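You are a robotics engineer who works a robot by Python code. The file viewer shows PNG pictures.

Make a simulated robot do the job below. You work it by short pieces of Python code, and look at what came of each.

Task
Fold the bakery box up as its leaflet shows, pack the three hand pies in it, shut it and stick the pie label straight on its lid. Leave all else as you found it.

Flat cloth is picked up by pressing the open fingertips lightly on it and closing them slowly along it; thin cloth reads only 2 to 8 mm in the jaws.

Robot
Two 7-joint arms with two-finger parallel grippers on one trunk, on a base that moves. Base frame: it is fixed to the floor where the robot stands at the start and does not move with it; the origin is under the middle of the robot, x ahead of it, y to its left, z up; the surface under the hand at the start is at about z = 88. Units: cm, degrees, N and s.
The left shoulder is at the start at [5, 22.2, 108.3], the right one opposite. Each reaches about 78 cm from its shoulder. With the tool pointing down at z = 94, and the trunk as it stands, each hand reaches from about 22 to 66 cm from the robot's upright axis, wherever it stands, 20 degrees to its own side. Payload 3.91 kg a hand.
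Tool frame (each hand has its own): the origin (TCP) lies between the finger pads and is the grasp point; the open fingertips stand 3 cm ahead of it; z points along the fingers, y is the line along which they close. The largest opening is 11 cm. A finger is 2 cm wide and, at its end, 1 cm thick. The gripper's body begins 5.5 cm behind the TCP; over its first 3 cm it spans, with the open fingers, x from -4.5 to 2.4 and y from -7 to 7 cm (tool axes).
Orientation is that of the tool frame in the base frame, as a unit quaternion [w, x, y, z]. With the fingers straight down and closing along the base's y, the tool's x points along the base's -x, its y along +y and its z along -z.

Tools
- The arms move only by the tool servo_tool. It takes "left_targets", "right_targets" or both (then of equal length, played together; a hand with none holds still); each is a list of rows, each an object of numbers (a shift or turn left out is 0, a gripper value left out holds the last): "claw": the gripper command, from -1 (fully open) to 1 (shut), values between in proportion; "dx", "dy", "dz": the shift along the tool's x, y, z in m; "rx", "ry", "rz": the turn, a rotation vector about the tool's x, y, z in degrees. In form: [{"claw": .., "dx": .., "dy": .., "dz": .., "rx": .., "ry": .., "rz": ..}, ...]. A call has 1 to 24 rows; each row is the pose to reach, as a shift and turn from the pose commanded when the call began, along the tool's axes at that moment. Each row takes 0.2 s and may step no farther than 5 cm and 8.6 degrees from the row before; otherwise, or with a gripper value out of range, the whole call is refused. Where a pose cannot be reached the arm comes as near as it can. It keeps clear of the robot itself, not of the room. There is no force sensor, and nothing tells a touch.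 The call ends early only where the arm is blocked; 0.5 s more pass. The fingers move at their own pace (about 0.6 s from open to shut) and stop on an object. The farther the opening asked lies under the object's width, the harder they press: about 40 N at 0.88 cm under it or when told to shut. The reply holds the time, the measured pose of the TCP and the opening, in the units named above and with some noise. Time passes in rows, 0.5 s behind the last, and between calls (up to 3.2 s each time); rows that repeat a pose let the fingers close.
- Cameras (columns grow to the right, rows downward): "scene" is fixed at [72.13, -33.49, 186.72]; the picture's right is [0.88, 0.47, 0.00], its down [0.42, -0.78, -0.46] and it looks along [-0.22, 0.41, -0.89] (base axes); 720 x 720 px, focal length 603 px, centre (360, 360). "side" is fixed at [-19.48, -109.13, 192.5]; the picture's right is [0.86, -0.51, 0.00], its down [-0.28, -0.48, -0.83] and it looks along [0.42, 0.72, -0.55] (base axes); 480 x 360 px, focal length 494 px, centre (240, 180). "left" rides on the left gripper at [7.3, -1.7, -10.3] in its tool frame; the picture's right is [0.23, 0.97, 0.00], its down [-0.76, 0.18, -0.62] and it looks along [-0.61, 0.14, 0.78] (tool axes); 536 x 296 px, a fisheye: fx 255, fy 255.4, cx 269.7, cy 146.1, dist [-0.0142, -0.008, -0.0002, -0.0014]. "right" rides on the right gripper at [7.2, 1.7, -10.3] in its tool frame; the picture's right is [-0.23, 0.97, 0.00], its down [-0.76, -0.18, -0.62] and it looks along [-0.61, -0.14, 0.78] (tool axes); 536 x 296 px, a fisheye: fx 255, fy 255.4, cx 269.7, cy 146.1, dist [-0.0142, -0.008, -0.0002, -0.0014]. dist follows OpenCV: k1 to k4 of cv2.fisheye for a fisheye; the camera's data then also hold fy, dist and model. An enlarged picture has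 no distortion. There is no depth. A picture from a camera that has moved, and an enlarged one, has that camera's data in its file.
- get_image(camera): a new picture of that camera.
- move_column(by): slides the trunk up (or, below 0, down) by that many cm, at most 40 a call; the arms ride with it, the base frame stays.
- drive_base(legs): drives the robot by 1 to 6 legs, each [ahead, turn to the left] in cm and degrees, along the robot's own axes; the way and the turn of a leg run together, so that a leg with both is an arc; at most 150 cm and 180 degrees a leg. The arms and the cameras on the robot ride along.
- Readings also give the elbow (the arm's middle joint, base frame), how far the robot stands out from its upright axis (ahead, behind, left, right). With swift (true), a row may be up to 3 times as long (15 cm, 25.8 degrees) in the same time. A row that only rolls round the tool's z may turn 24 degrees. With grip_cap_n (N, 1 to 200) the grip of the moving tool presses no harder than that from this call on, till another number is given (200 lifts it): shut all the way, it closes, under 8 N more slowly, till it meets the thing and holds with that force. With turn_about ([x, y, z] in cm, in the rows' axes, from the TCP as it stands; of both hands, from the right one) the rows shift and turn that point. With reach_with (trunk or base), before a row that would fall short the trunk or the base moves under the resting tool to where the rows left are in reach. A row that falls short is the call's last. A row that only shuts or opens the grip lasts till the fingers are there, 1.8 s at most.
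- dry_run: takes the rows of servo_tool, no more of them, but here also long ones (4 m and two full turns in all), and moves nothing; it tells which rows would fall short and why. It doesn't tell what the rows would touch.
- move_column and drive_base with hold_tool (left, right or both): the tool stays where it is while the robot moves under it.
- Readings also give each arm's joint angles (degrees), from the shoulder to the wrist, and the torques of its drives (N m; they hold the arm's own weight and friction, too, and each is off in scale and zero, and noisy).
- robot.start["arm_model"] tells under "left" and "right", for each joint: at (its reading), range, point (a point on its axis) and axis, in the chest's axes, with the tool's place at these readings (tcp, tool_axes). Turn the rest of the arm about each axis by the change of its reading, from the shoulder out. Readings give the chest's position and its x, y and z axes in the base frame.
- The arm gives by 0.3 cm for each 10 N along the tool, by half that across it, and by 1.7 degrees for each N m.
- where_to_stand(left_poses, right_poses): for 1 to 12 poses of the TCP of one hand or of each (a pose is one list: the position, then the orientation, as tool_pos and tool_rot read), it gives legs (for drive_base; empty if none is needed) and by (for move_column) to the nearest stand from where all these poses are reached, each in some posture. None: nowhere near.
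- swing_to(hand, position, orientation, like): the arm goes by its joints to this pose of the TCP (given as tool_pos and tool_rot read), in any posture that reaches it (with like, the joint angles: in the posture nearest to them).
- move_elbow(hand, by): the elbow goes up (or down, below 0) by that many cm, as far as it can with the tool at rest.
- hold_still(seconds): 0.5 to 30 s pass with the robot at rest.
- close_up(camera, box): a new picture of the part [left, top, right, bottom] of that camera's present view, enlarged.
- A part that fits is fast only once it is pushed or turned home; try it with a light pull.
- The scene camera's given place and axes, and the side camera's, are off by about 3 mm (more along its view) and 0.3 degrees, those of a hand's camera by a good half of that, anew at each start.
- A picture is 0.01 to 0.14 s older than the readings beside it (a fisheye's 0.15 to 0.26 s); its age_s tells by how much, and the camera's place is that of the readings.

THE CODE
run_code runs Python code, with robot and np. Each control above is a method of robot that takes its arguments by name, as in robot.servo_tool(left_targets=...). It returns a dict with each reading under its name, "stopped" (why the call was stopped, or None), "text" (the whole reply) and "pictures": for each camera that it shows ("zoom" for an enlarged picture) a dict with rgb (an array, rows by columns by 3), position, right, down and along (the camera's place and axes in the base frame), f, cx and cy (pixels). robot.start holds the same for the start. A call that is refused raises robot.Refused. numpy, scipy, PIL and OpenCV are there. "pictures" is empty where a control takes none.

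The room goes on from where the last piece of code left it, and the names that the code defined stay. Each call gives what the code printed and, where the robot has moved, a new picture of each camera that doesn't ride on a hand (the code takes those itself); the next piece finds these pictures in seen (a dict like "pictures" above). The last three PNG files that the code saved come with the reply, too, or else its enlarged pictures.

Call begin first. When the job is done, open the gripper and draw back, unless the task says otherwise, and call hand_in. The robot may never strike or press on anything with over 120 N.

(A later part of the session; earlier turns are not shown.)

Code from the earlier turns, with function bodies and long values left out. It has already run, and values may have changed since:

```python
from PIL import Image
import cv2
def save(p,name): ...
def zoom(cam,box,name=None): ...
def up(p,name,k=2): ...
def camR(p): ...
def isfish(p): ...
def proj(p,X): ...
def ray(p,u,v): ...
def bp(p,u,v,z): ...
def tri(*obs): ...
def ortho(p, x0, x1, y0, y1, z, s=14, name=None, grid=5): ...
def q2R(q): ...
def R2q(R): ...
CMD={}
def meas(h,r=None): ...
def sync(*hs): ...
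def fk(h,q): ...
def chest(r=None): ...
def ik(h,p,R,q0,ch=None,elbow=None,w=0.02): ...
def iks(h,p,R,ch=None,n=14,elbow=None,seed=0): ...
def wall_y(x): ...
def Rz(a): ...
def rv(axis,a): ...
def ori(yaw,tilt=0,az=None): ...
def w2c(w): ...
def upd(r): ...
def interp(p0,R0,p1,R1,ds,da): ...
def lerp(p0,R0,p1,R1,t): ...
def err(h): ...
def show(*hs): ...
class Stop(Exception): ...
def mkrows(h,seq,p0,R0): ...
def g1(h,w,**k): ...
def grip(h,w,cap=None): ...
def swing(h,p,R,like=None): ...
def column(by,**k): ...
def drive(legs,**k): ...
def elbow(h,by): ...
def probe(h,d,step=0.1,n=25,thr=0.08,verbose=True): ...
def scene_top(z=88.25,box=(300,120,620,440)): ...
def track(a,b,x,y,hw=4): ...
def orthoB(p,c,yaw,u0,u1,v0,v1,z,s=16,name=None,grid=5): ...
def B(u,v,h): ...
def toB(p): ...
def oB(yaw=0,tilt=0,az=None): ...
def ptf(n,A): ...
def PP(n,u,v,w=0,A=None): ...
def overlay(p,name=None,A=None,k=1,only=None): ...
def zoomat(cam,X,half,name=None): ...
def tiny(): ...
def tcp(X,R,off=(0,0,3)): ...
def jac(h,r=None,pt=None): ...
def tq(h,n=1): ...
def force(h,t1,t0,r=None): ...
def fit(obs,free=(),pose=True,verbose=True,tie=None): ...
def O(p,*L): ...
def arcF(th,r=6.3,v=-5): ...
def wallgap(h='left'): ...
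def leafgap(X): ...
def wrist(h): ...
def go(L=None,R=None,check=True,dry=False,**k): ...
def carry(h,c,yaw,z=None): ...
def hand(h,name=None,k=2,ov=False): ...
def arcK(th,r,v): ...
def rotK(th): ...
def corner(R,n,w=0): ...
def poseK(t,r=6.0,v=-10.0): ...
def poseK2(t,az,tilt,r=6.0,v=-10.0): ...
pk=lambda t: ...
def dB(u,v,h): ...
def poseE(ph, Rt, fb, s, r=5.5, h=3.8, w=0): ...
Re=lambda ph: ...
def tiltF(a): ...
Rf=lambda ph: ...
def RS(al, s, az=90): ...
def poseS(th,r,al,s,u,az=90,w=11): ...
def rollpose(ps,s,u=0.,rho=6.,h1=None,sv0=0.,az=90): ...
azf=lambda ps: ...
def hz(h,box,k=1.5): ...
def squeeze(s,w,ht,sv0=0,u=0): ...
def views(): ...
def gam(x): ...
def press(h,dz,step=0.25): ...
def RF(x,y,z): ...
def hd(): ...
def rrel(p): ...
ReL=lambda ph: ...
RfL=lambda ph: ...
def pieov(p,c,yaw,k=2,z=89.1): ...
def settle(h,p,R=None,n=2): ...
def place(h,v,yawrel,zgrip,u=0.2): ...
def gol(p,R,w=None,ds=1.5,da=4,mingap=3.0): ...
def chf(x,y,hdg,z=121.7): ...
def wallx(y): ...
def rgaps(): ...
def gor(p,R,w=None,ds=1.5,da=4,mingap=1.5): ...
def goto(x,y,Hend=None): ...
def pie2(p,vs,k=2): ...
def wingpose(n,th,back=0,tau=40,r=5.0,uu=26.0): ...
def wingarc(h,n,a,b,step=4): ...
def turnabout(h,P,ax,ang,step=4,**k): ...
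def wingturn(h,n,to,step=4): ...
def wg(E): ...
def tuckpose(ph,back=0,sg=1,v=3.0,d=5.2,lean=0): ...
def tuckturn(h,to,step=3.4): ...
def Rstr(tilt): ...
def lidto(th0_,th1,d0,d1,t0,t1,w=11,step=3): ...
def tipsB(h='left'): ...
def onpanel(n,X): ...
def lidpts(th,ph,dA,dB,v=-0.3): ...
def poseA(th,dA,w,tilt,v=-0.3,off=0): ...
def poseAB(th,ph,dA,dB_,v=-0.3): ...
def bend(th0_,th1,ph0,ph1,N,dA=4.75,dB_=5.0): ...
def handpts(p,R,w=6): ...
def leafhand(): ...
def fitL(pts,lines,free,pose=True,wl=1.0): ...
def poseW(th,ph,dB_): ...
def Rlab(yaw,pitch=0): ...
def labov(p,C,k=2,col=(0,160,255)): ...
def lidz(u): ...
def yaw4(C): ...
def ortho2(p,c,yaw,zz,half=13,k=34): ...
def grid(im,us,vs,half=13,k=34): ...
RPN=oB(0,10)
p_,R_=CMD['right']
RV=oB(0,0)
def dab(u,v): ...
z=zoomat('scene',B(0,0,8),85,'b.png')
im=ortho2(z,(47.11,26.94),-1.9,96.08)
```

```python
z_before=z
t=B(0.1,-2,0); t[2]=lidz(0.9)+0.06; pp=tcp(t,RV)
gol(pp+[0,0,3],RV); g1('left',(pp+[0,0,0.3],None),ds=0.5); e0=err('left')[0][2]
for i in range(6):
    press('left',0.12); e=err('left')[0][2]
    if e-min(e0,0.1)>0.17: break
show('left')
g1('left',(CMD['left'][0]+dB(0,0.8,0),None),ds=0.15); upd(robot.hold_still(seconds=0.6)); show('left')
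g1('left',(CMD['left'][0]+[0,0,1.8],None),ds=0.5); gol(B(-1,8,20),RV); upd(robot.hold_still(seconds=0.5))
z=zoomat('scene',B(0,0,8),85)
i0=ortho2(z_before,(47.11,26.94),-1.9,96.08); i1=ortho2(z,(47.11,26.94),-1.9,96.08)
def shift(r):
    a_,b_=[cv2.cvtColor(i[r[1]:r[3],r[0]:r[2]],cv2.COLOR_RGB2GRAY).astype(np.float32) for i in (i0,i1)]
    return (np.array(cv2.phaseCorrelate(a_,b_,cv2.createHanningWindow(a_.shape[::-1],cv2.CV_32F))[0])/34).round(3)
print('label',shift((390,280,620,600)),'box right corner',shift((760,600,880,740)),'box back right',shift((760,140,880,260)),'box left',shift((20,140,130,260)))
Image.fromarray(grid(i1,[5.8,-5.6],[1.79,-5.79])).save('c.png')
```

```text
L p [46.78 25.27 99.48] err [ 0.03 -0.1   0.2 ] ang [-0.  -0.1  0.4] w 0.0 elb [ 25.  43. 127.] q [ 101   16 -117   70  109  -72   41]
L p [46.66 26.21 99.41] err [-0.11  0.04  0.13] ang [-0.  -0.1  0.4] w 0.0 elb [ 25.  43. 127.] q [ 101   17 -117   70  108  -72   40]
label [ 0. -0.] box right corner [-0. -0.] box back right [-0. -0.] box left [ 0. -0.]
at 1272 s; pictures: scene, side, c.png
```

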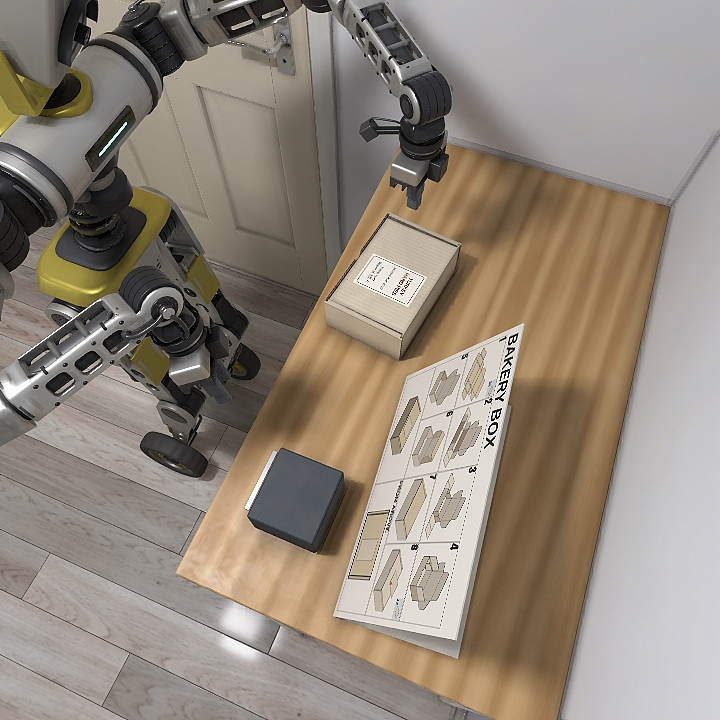

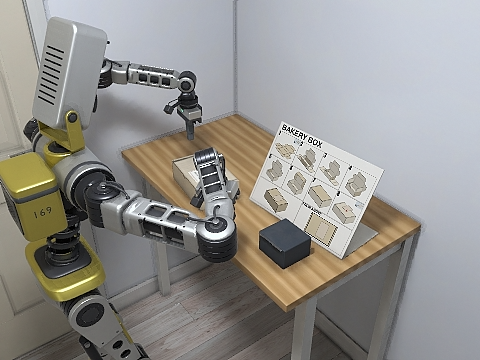

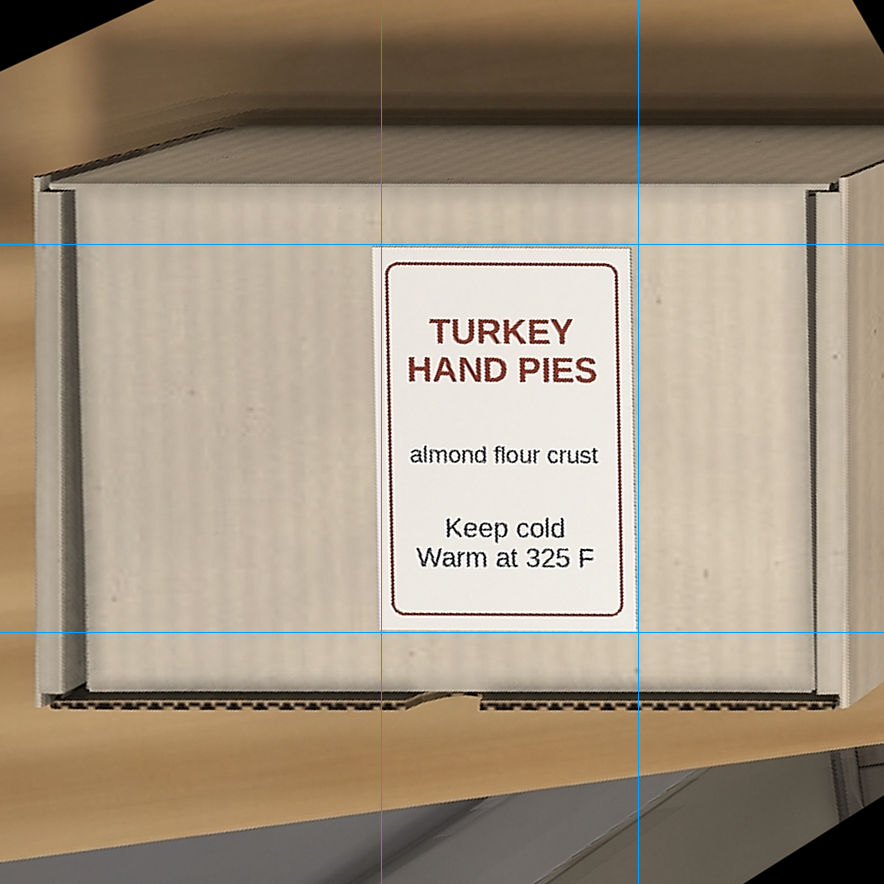

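```python
gol(pp+[0,0,3],RV); g1('left',(pp+[0,0,0.3],None),ds=0.5)
while CMD['left'][0][2]-3>95.84: press('left',0.12)
show('left')
g1('left',(CMD['left'][0]+dB(0,0.8,0),None),ds=0.15); upd(robot.hold_still(seconds=0.6)); show('left')
g1('left',(CMD['left'][0]+[0,0,1.8],None),ds=0.5); gol(B(-1,8,20),RV); upd(robot.hold_still(seconds=0.5))
z=zoomat('scene',B(0,0,8),85); i1=ortho2(z,(47.11,26.94),-1.9,96.08)
print('label',shift((390,280,620,600)),'box right corner',shift((760,600,880,740)),'box back right',shift((760,140,880,260)),'box left',shift((20,140,130,260)))
Image.fromarray(grid(i1,[5.8,-5.6],[1.79,-5.79])).save('c.png')
```

```text
L p [46.73 25.36 99.07] err [-0.02 -0.01  0.27] ang [ 0.1 -0.1  0.4] w 0.0 elb [ 25.  43. 127.] q [ 101   16 -118   70  109  -71   41]
L p [46.68 26.   98.93] err [-0.09 -0.17  0.13] ang [-0.3 -0.1  0.4] w 0.0 elb [ 25.  43. 126.] q [ 101   17 -117   71  109  -71   40]
label [-0.09 -0.  ] box right corner [-0.09 -0.  ] box back right [-0.09 -0.01] box left [-0.09  0.01]
at 1286 s; pictures: scene, side, c.png
```

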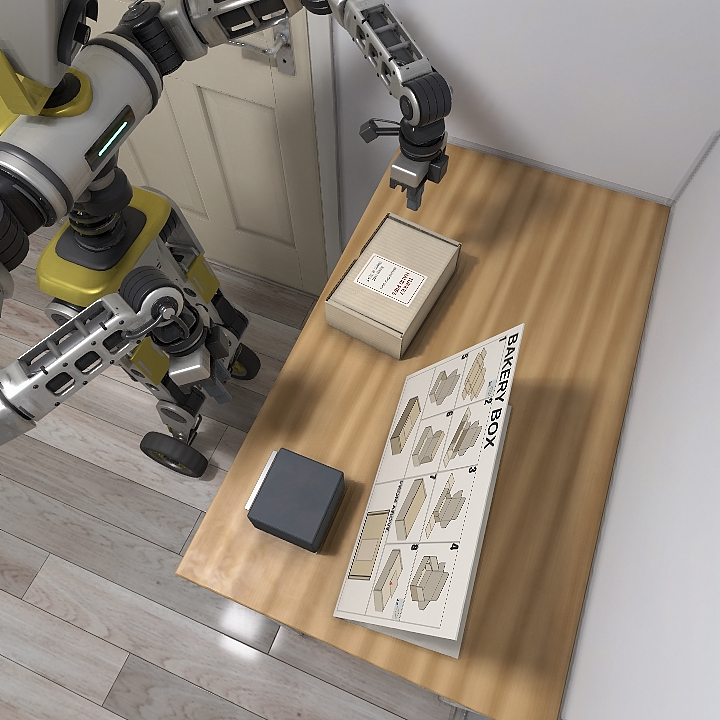

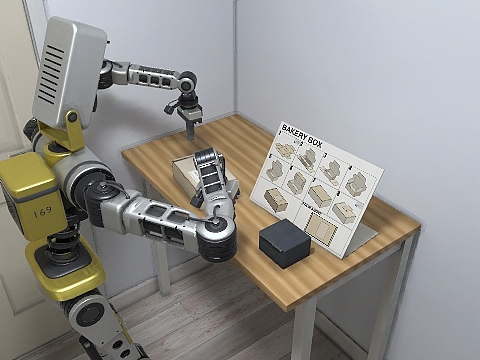

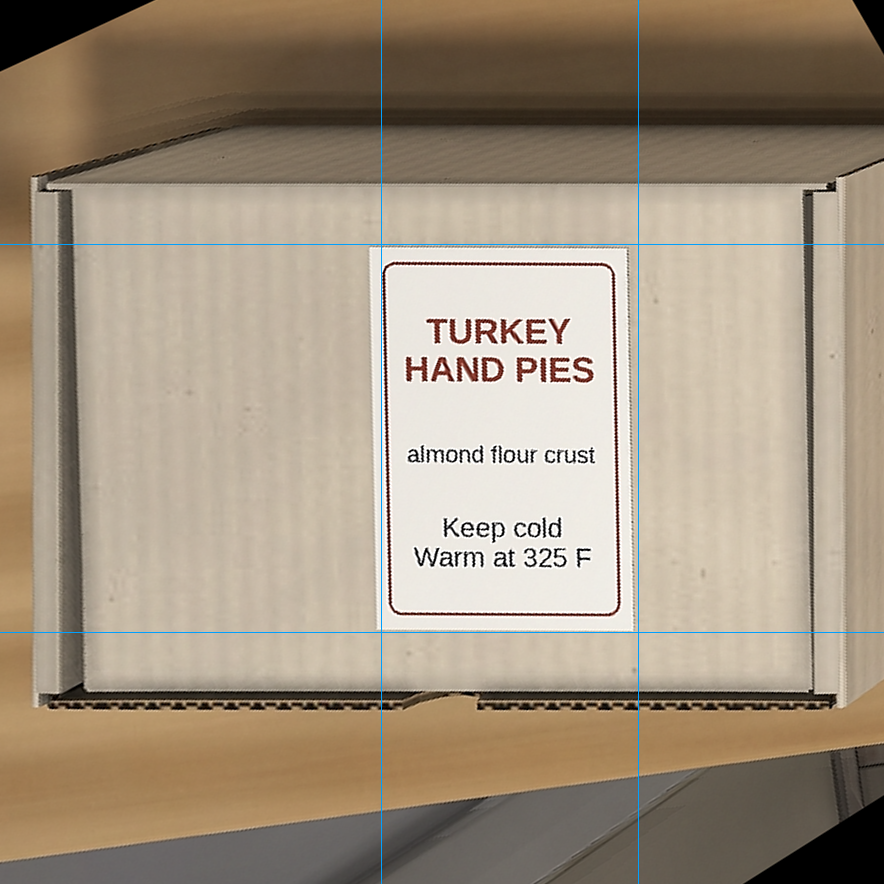

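```python
go(L=(None,None,11),R=(None,None,11),cap=200); upd(robot.hold_still(seconds=1))
drive([[-22,0]]); upd(robot.hold_still(seconds=15)); show()
now=robot.get_image(camera='scene')['pictures']['scene']
st=robot.start['pictures']['scene']
Image.fromarray(np.hstack([np.asarray(st['rgb']),np.asarray(now['rgb'])]).astype(np.uint8)).save('a.png')
z=zoomat('scene',B(0,0,5),90,'b.png')
z2=zoomat('side',B(0,0,5),45); Image.fromarray(cv2.resize(np.asarray(z2['rgb']).astype(np.uint8),None,fx=2,fy=2,interpolation=cv2.INTER_CUBIC)).save('c.png')
```

```text
None [-27.04, 8.25, 5.8] [58.3, 29.3, 43.1, 54.6]
L p [ 24.17  32.92 108.1 ] err [-0.02 -0.02 -0.03] ang [0. 0. 0.] w 10.96 elb [ -1.  47. 131.] q [ 111   30 -115   75  111  -82   31]
R p [ 13.09 -11.56 106.02] err [-0.03  0.01 -0.01] ang [0. 0. 0.] w 11.01 elb [ -3. -38. 122.] q [ 89  66 -84 130  79 -90  32]
at 1305 s; pictures: scene, side, a.png, b.png, c.png
```

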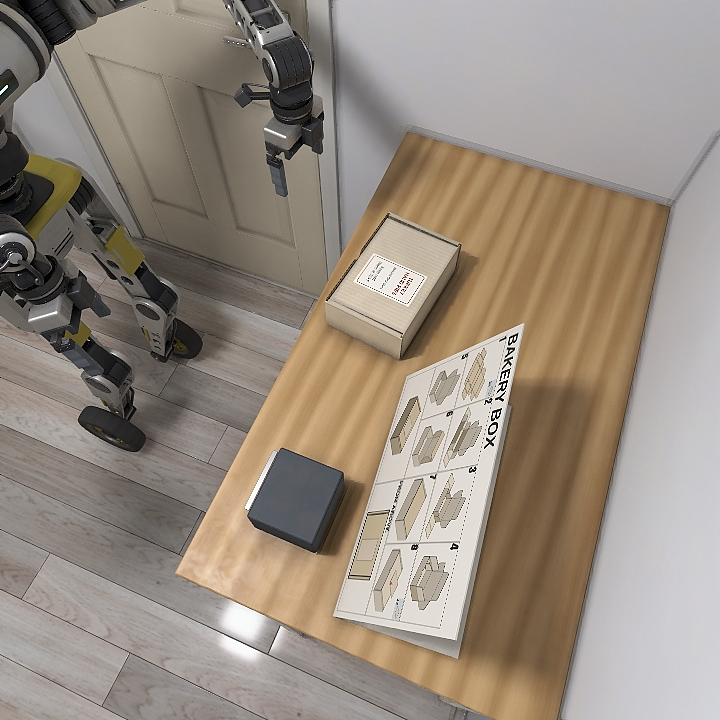

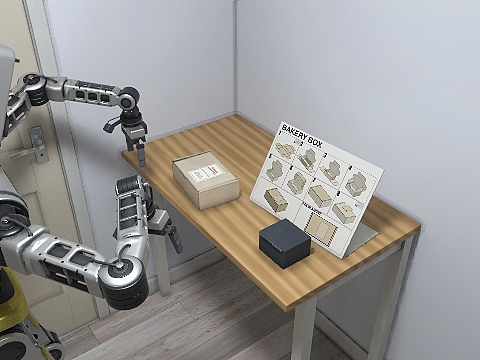

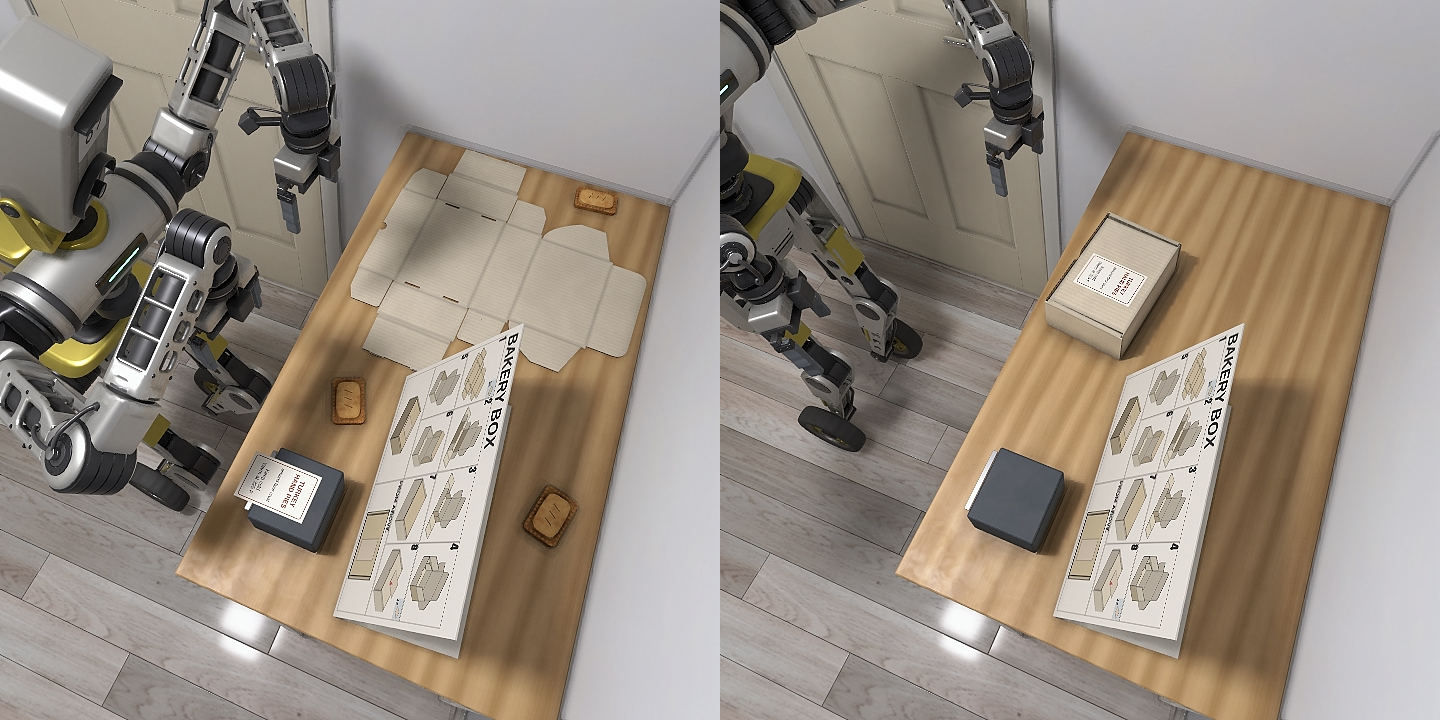

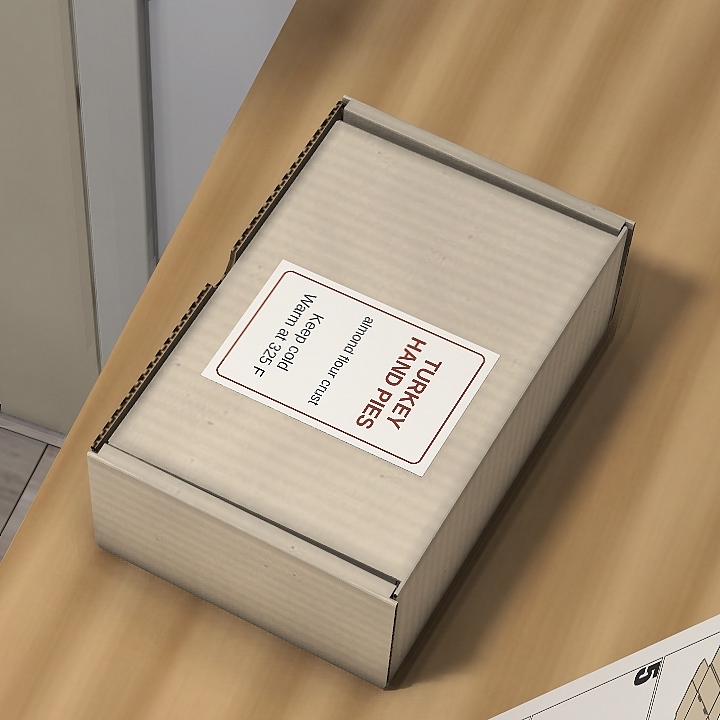

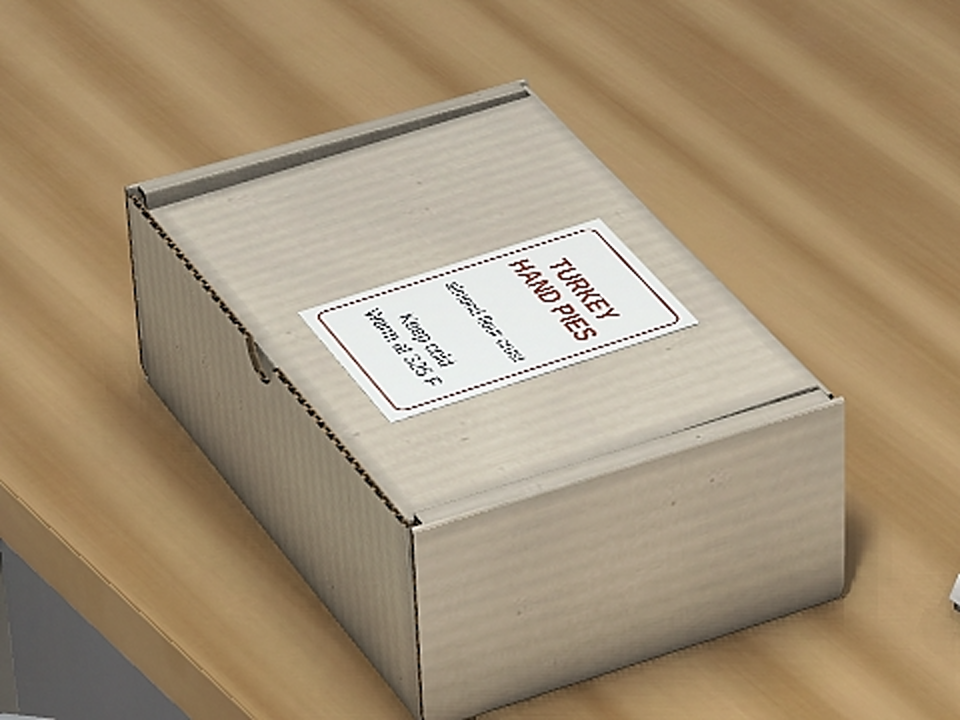

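Request:
hand_in()

```text
Handed in.
```

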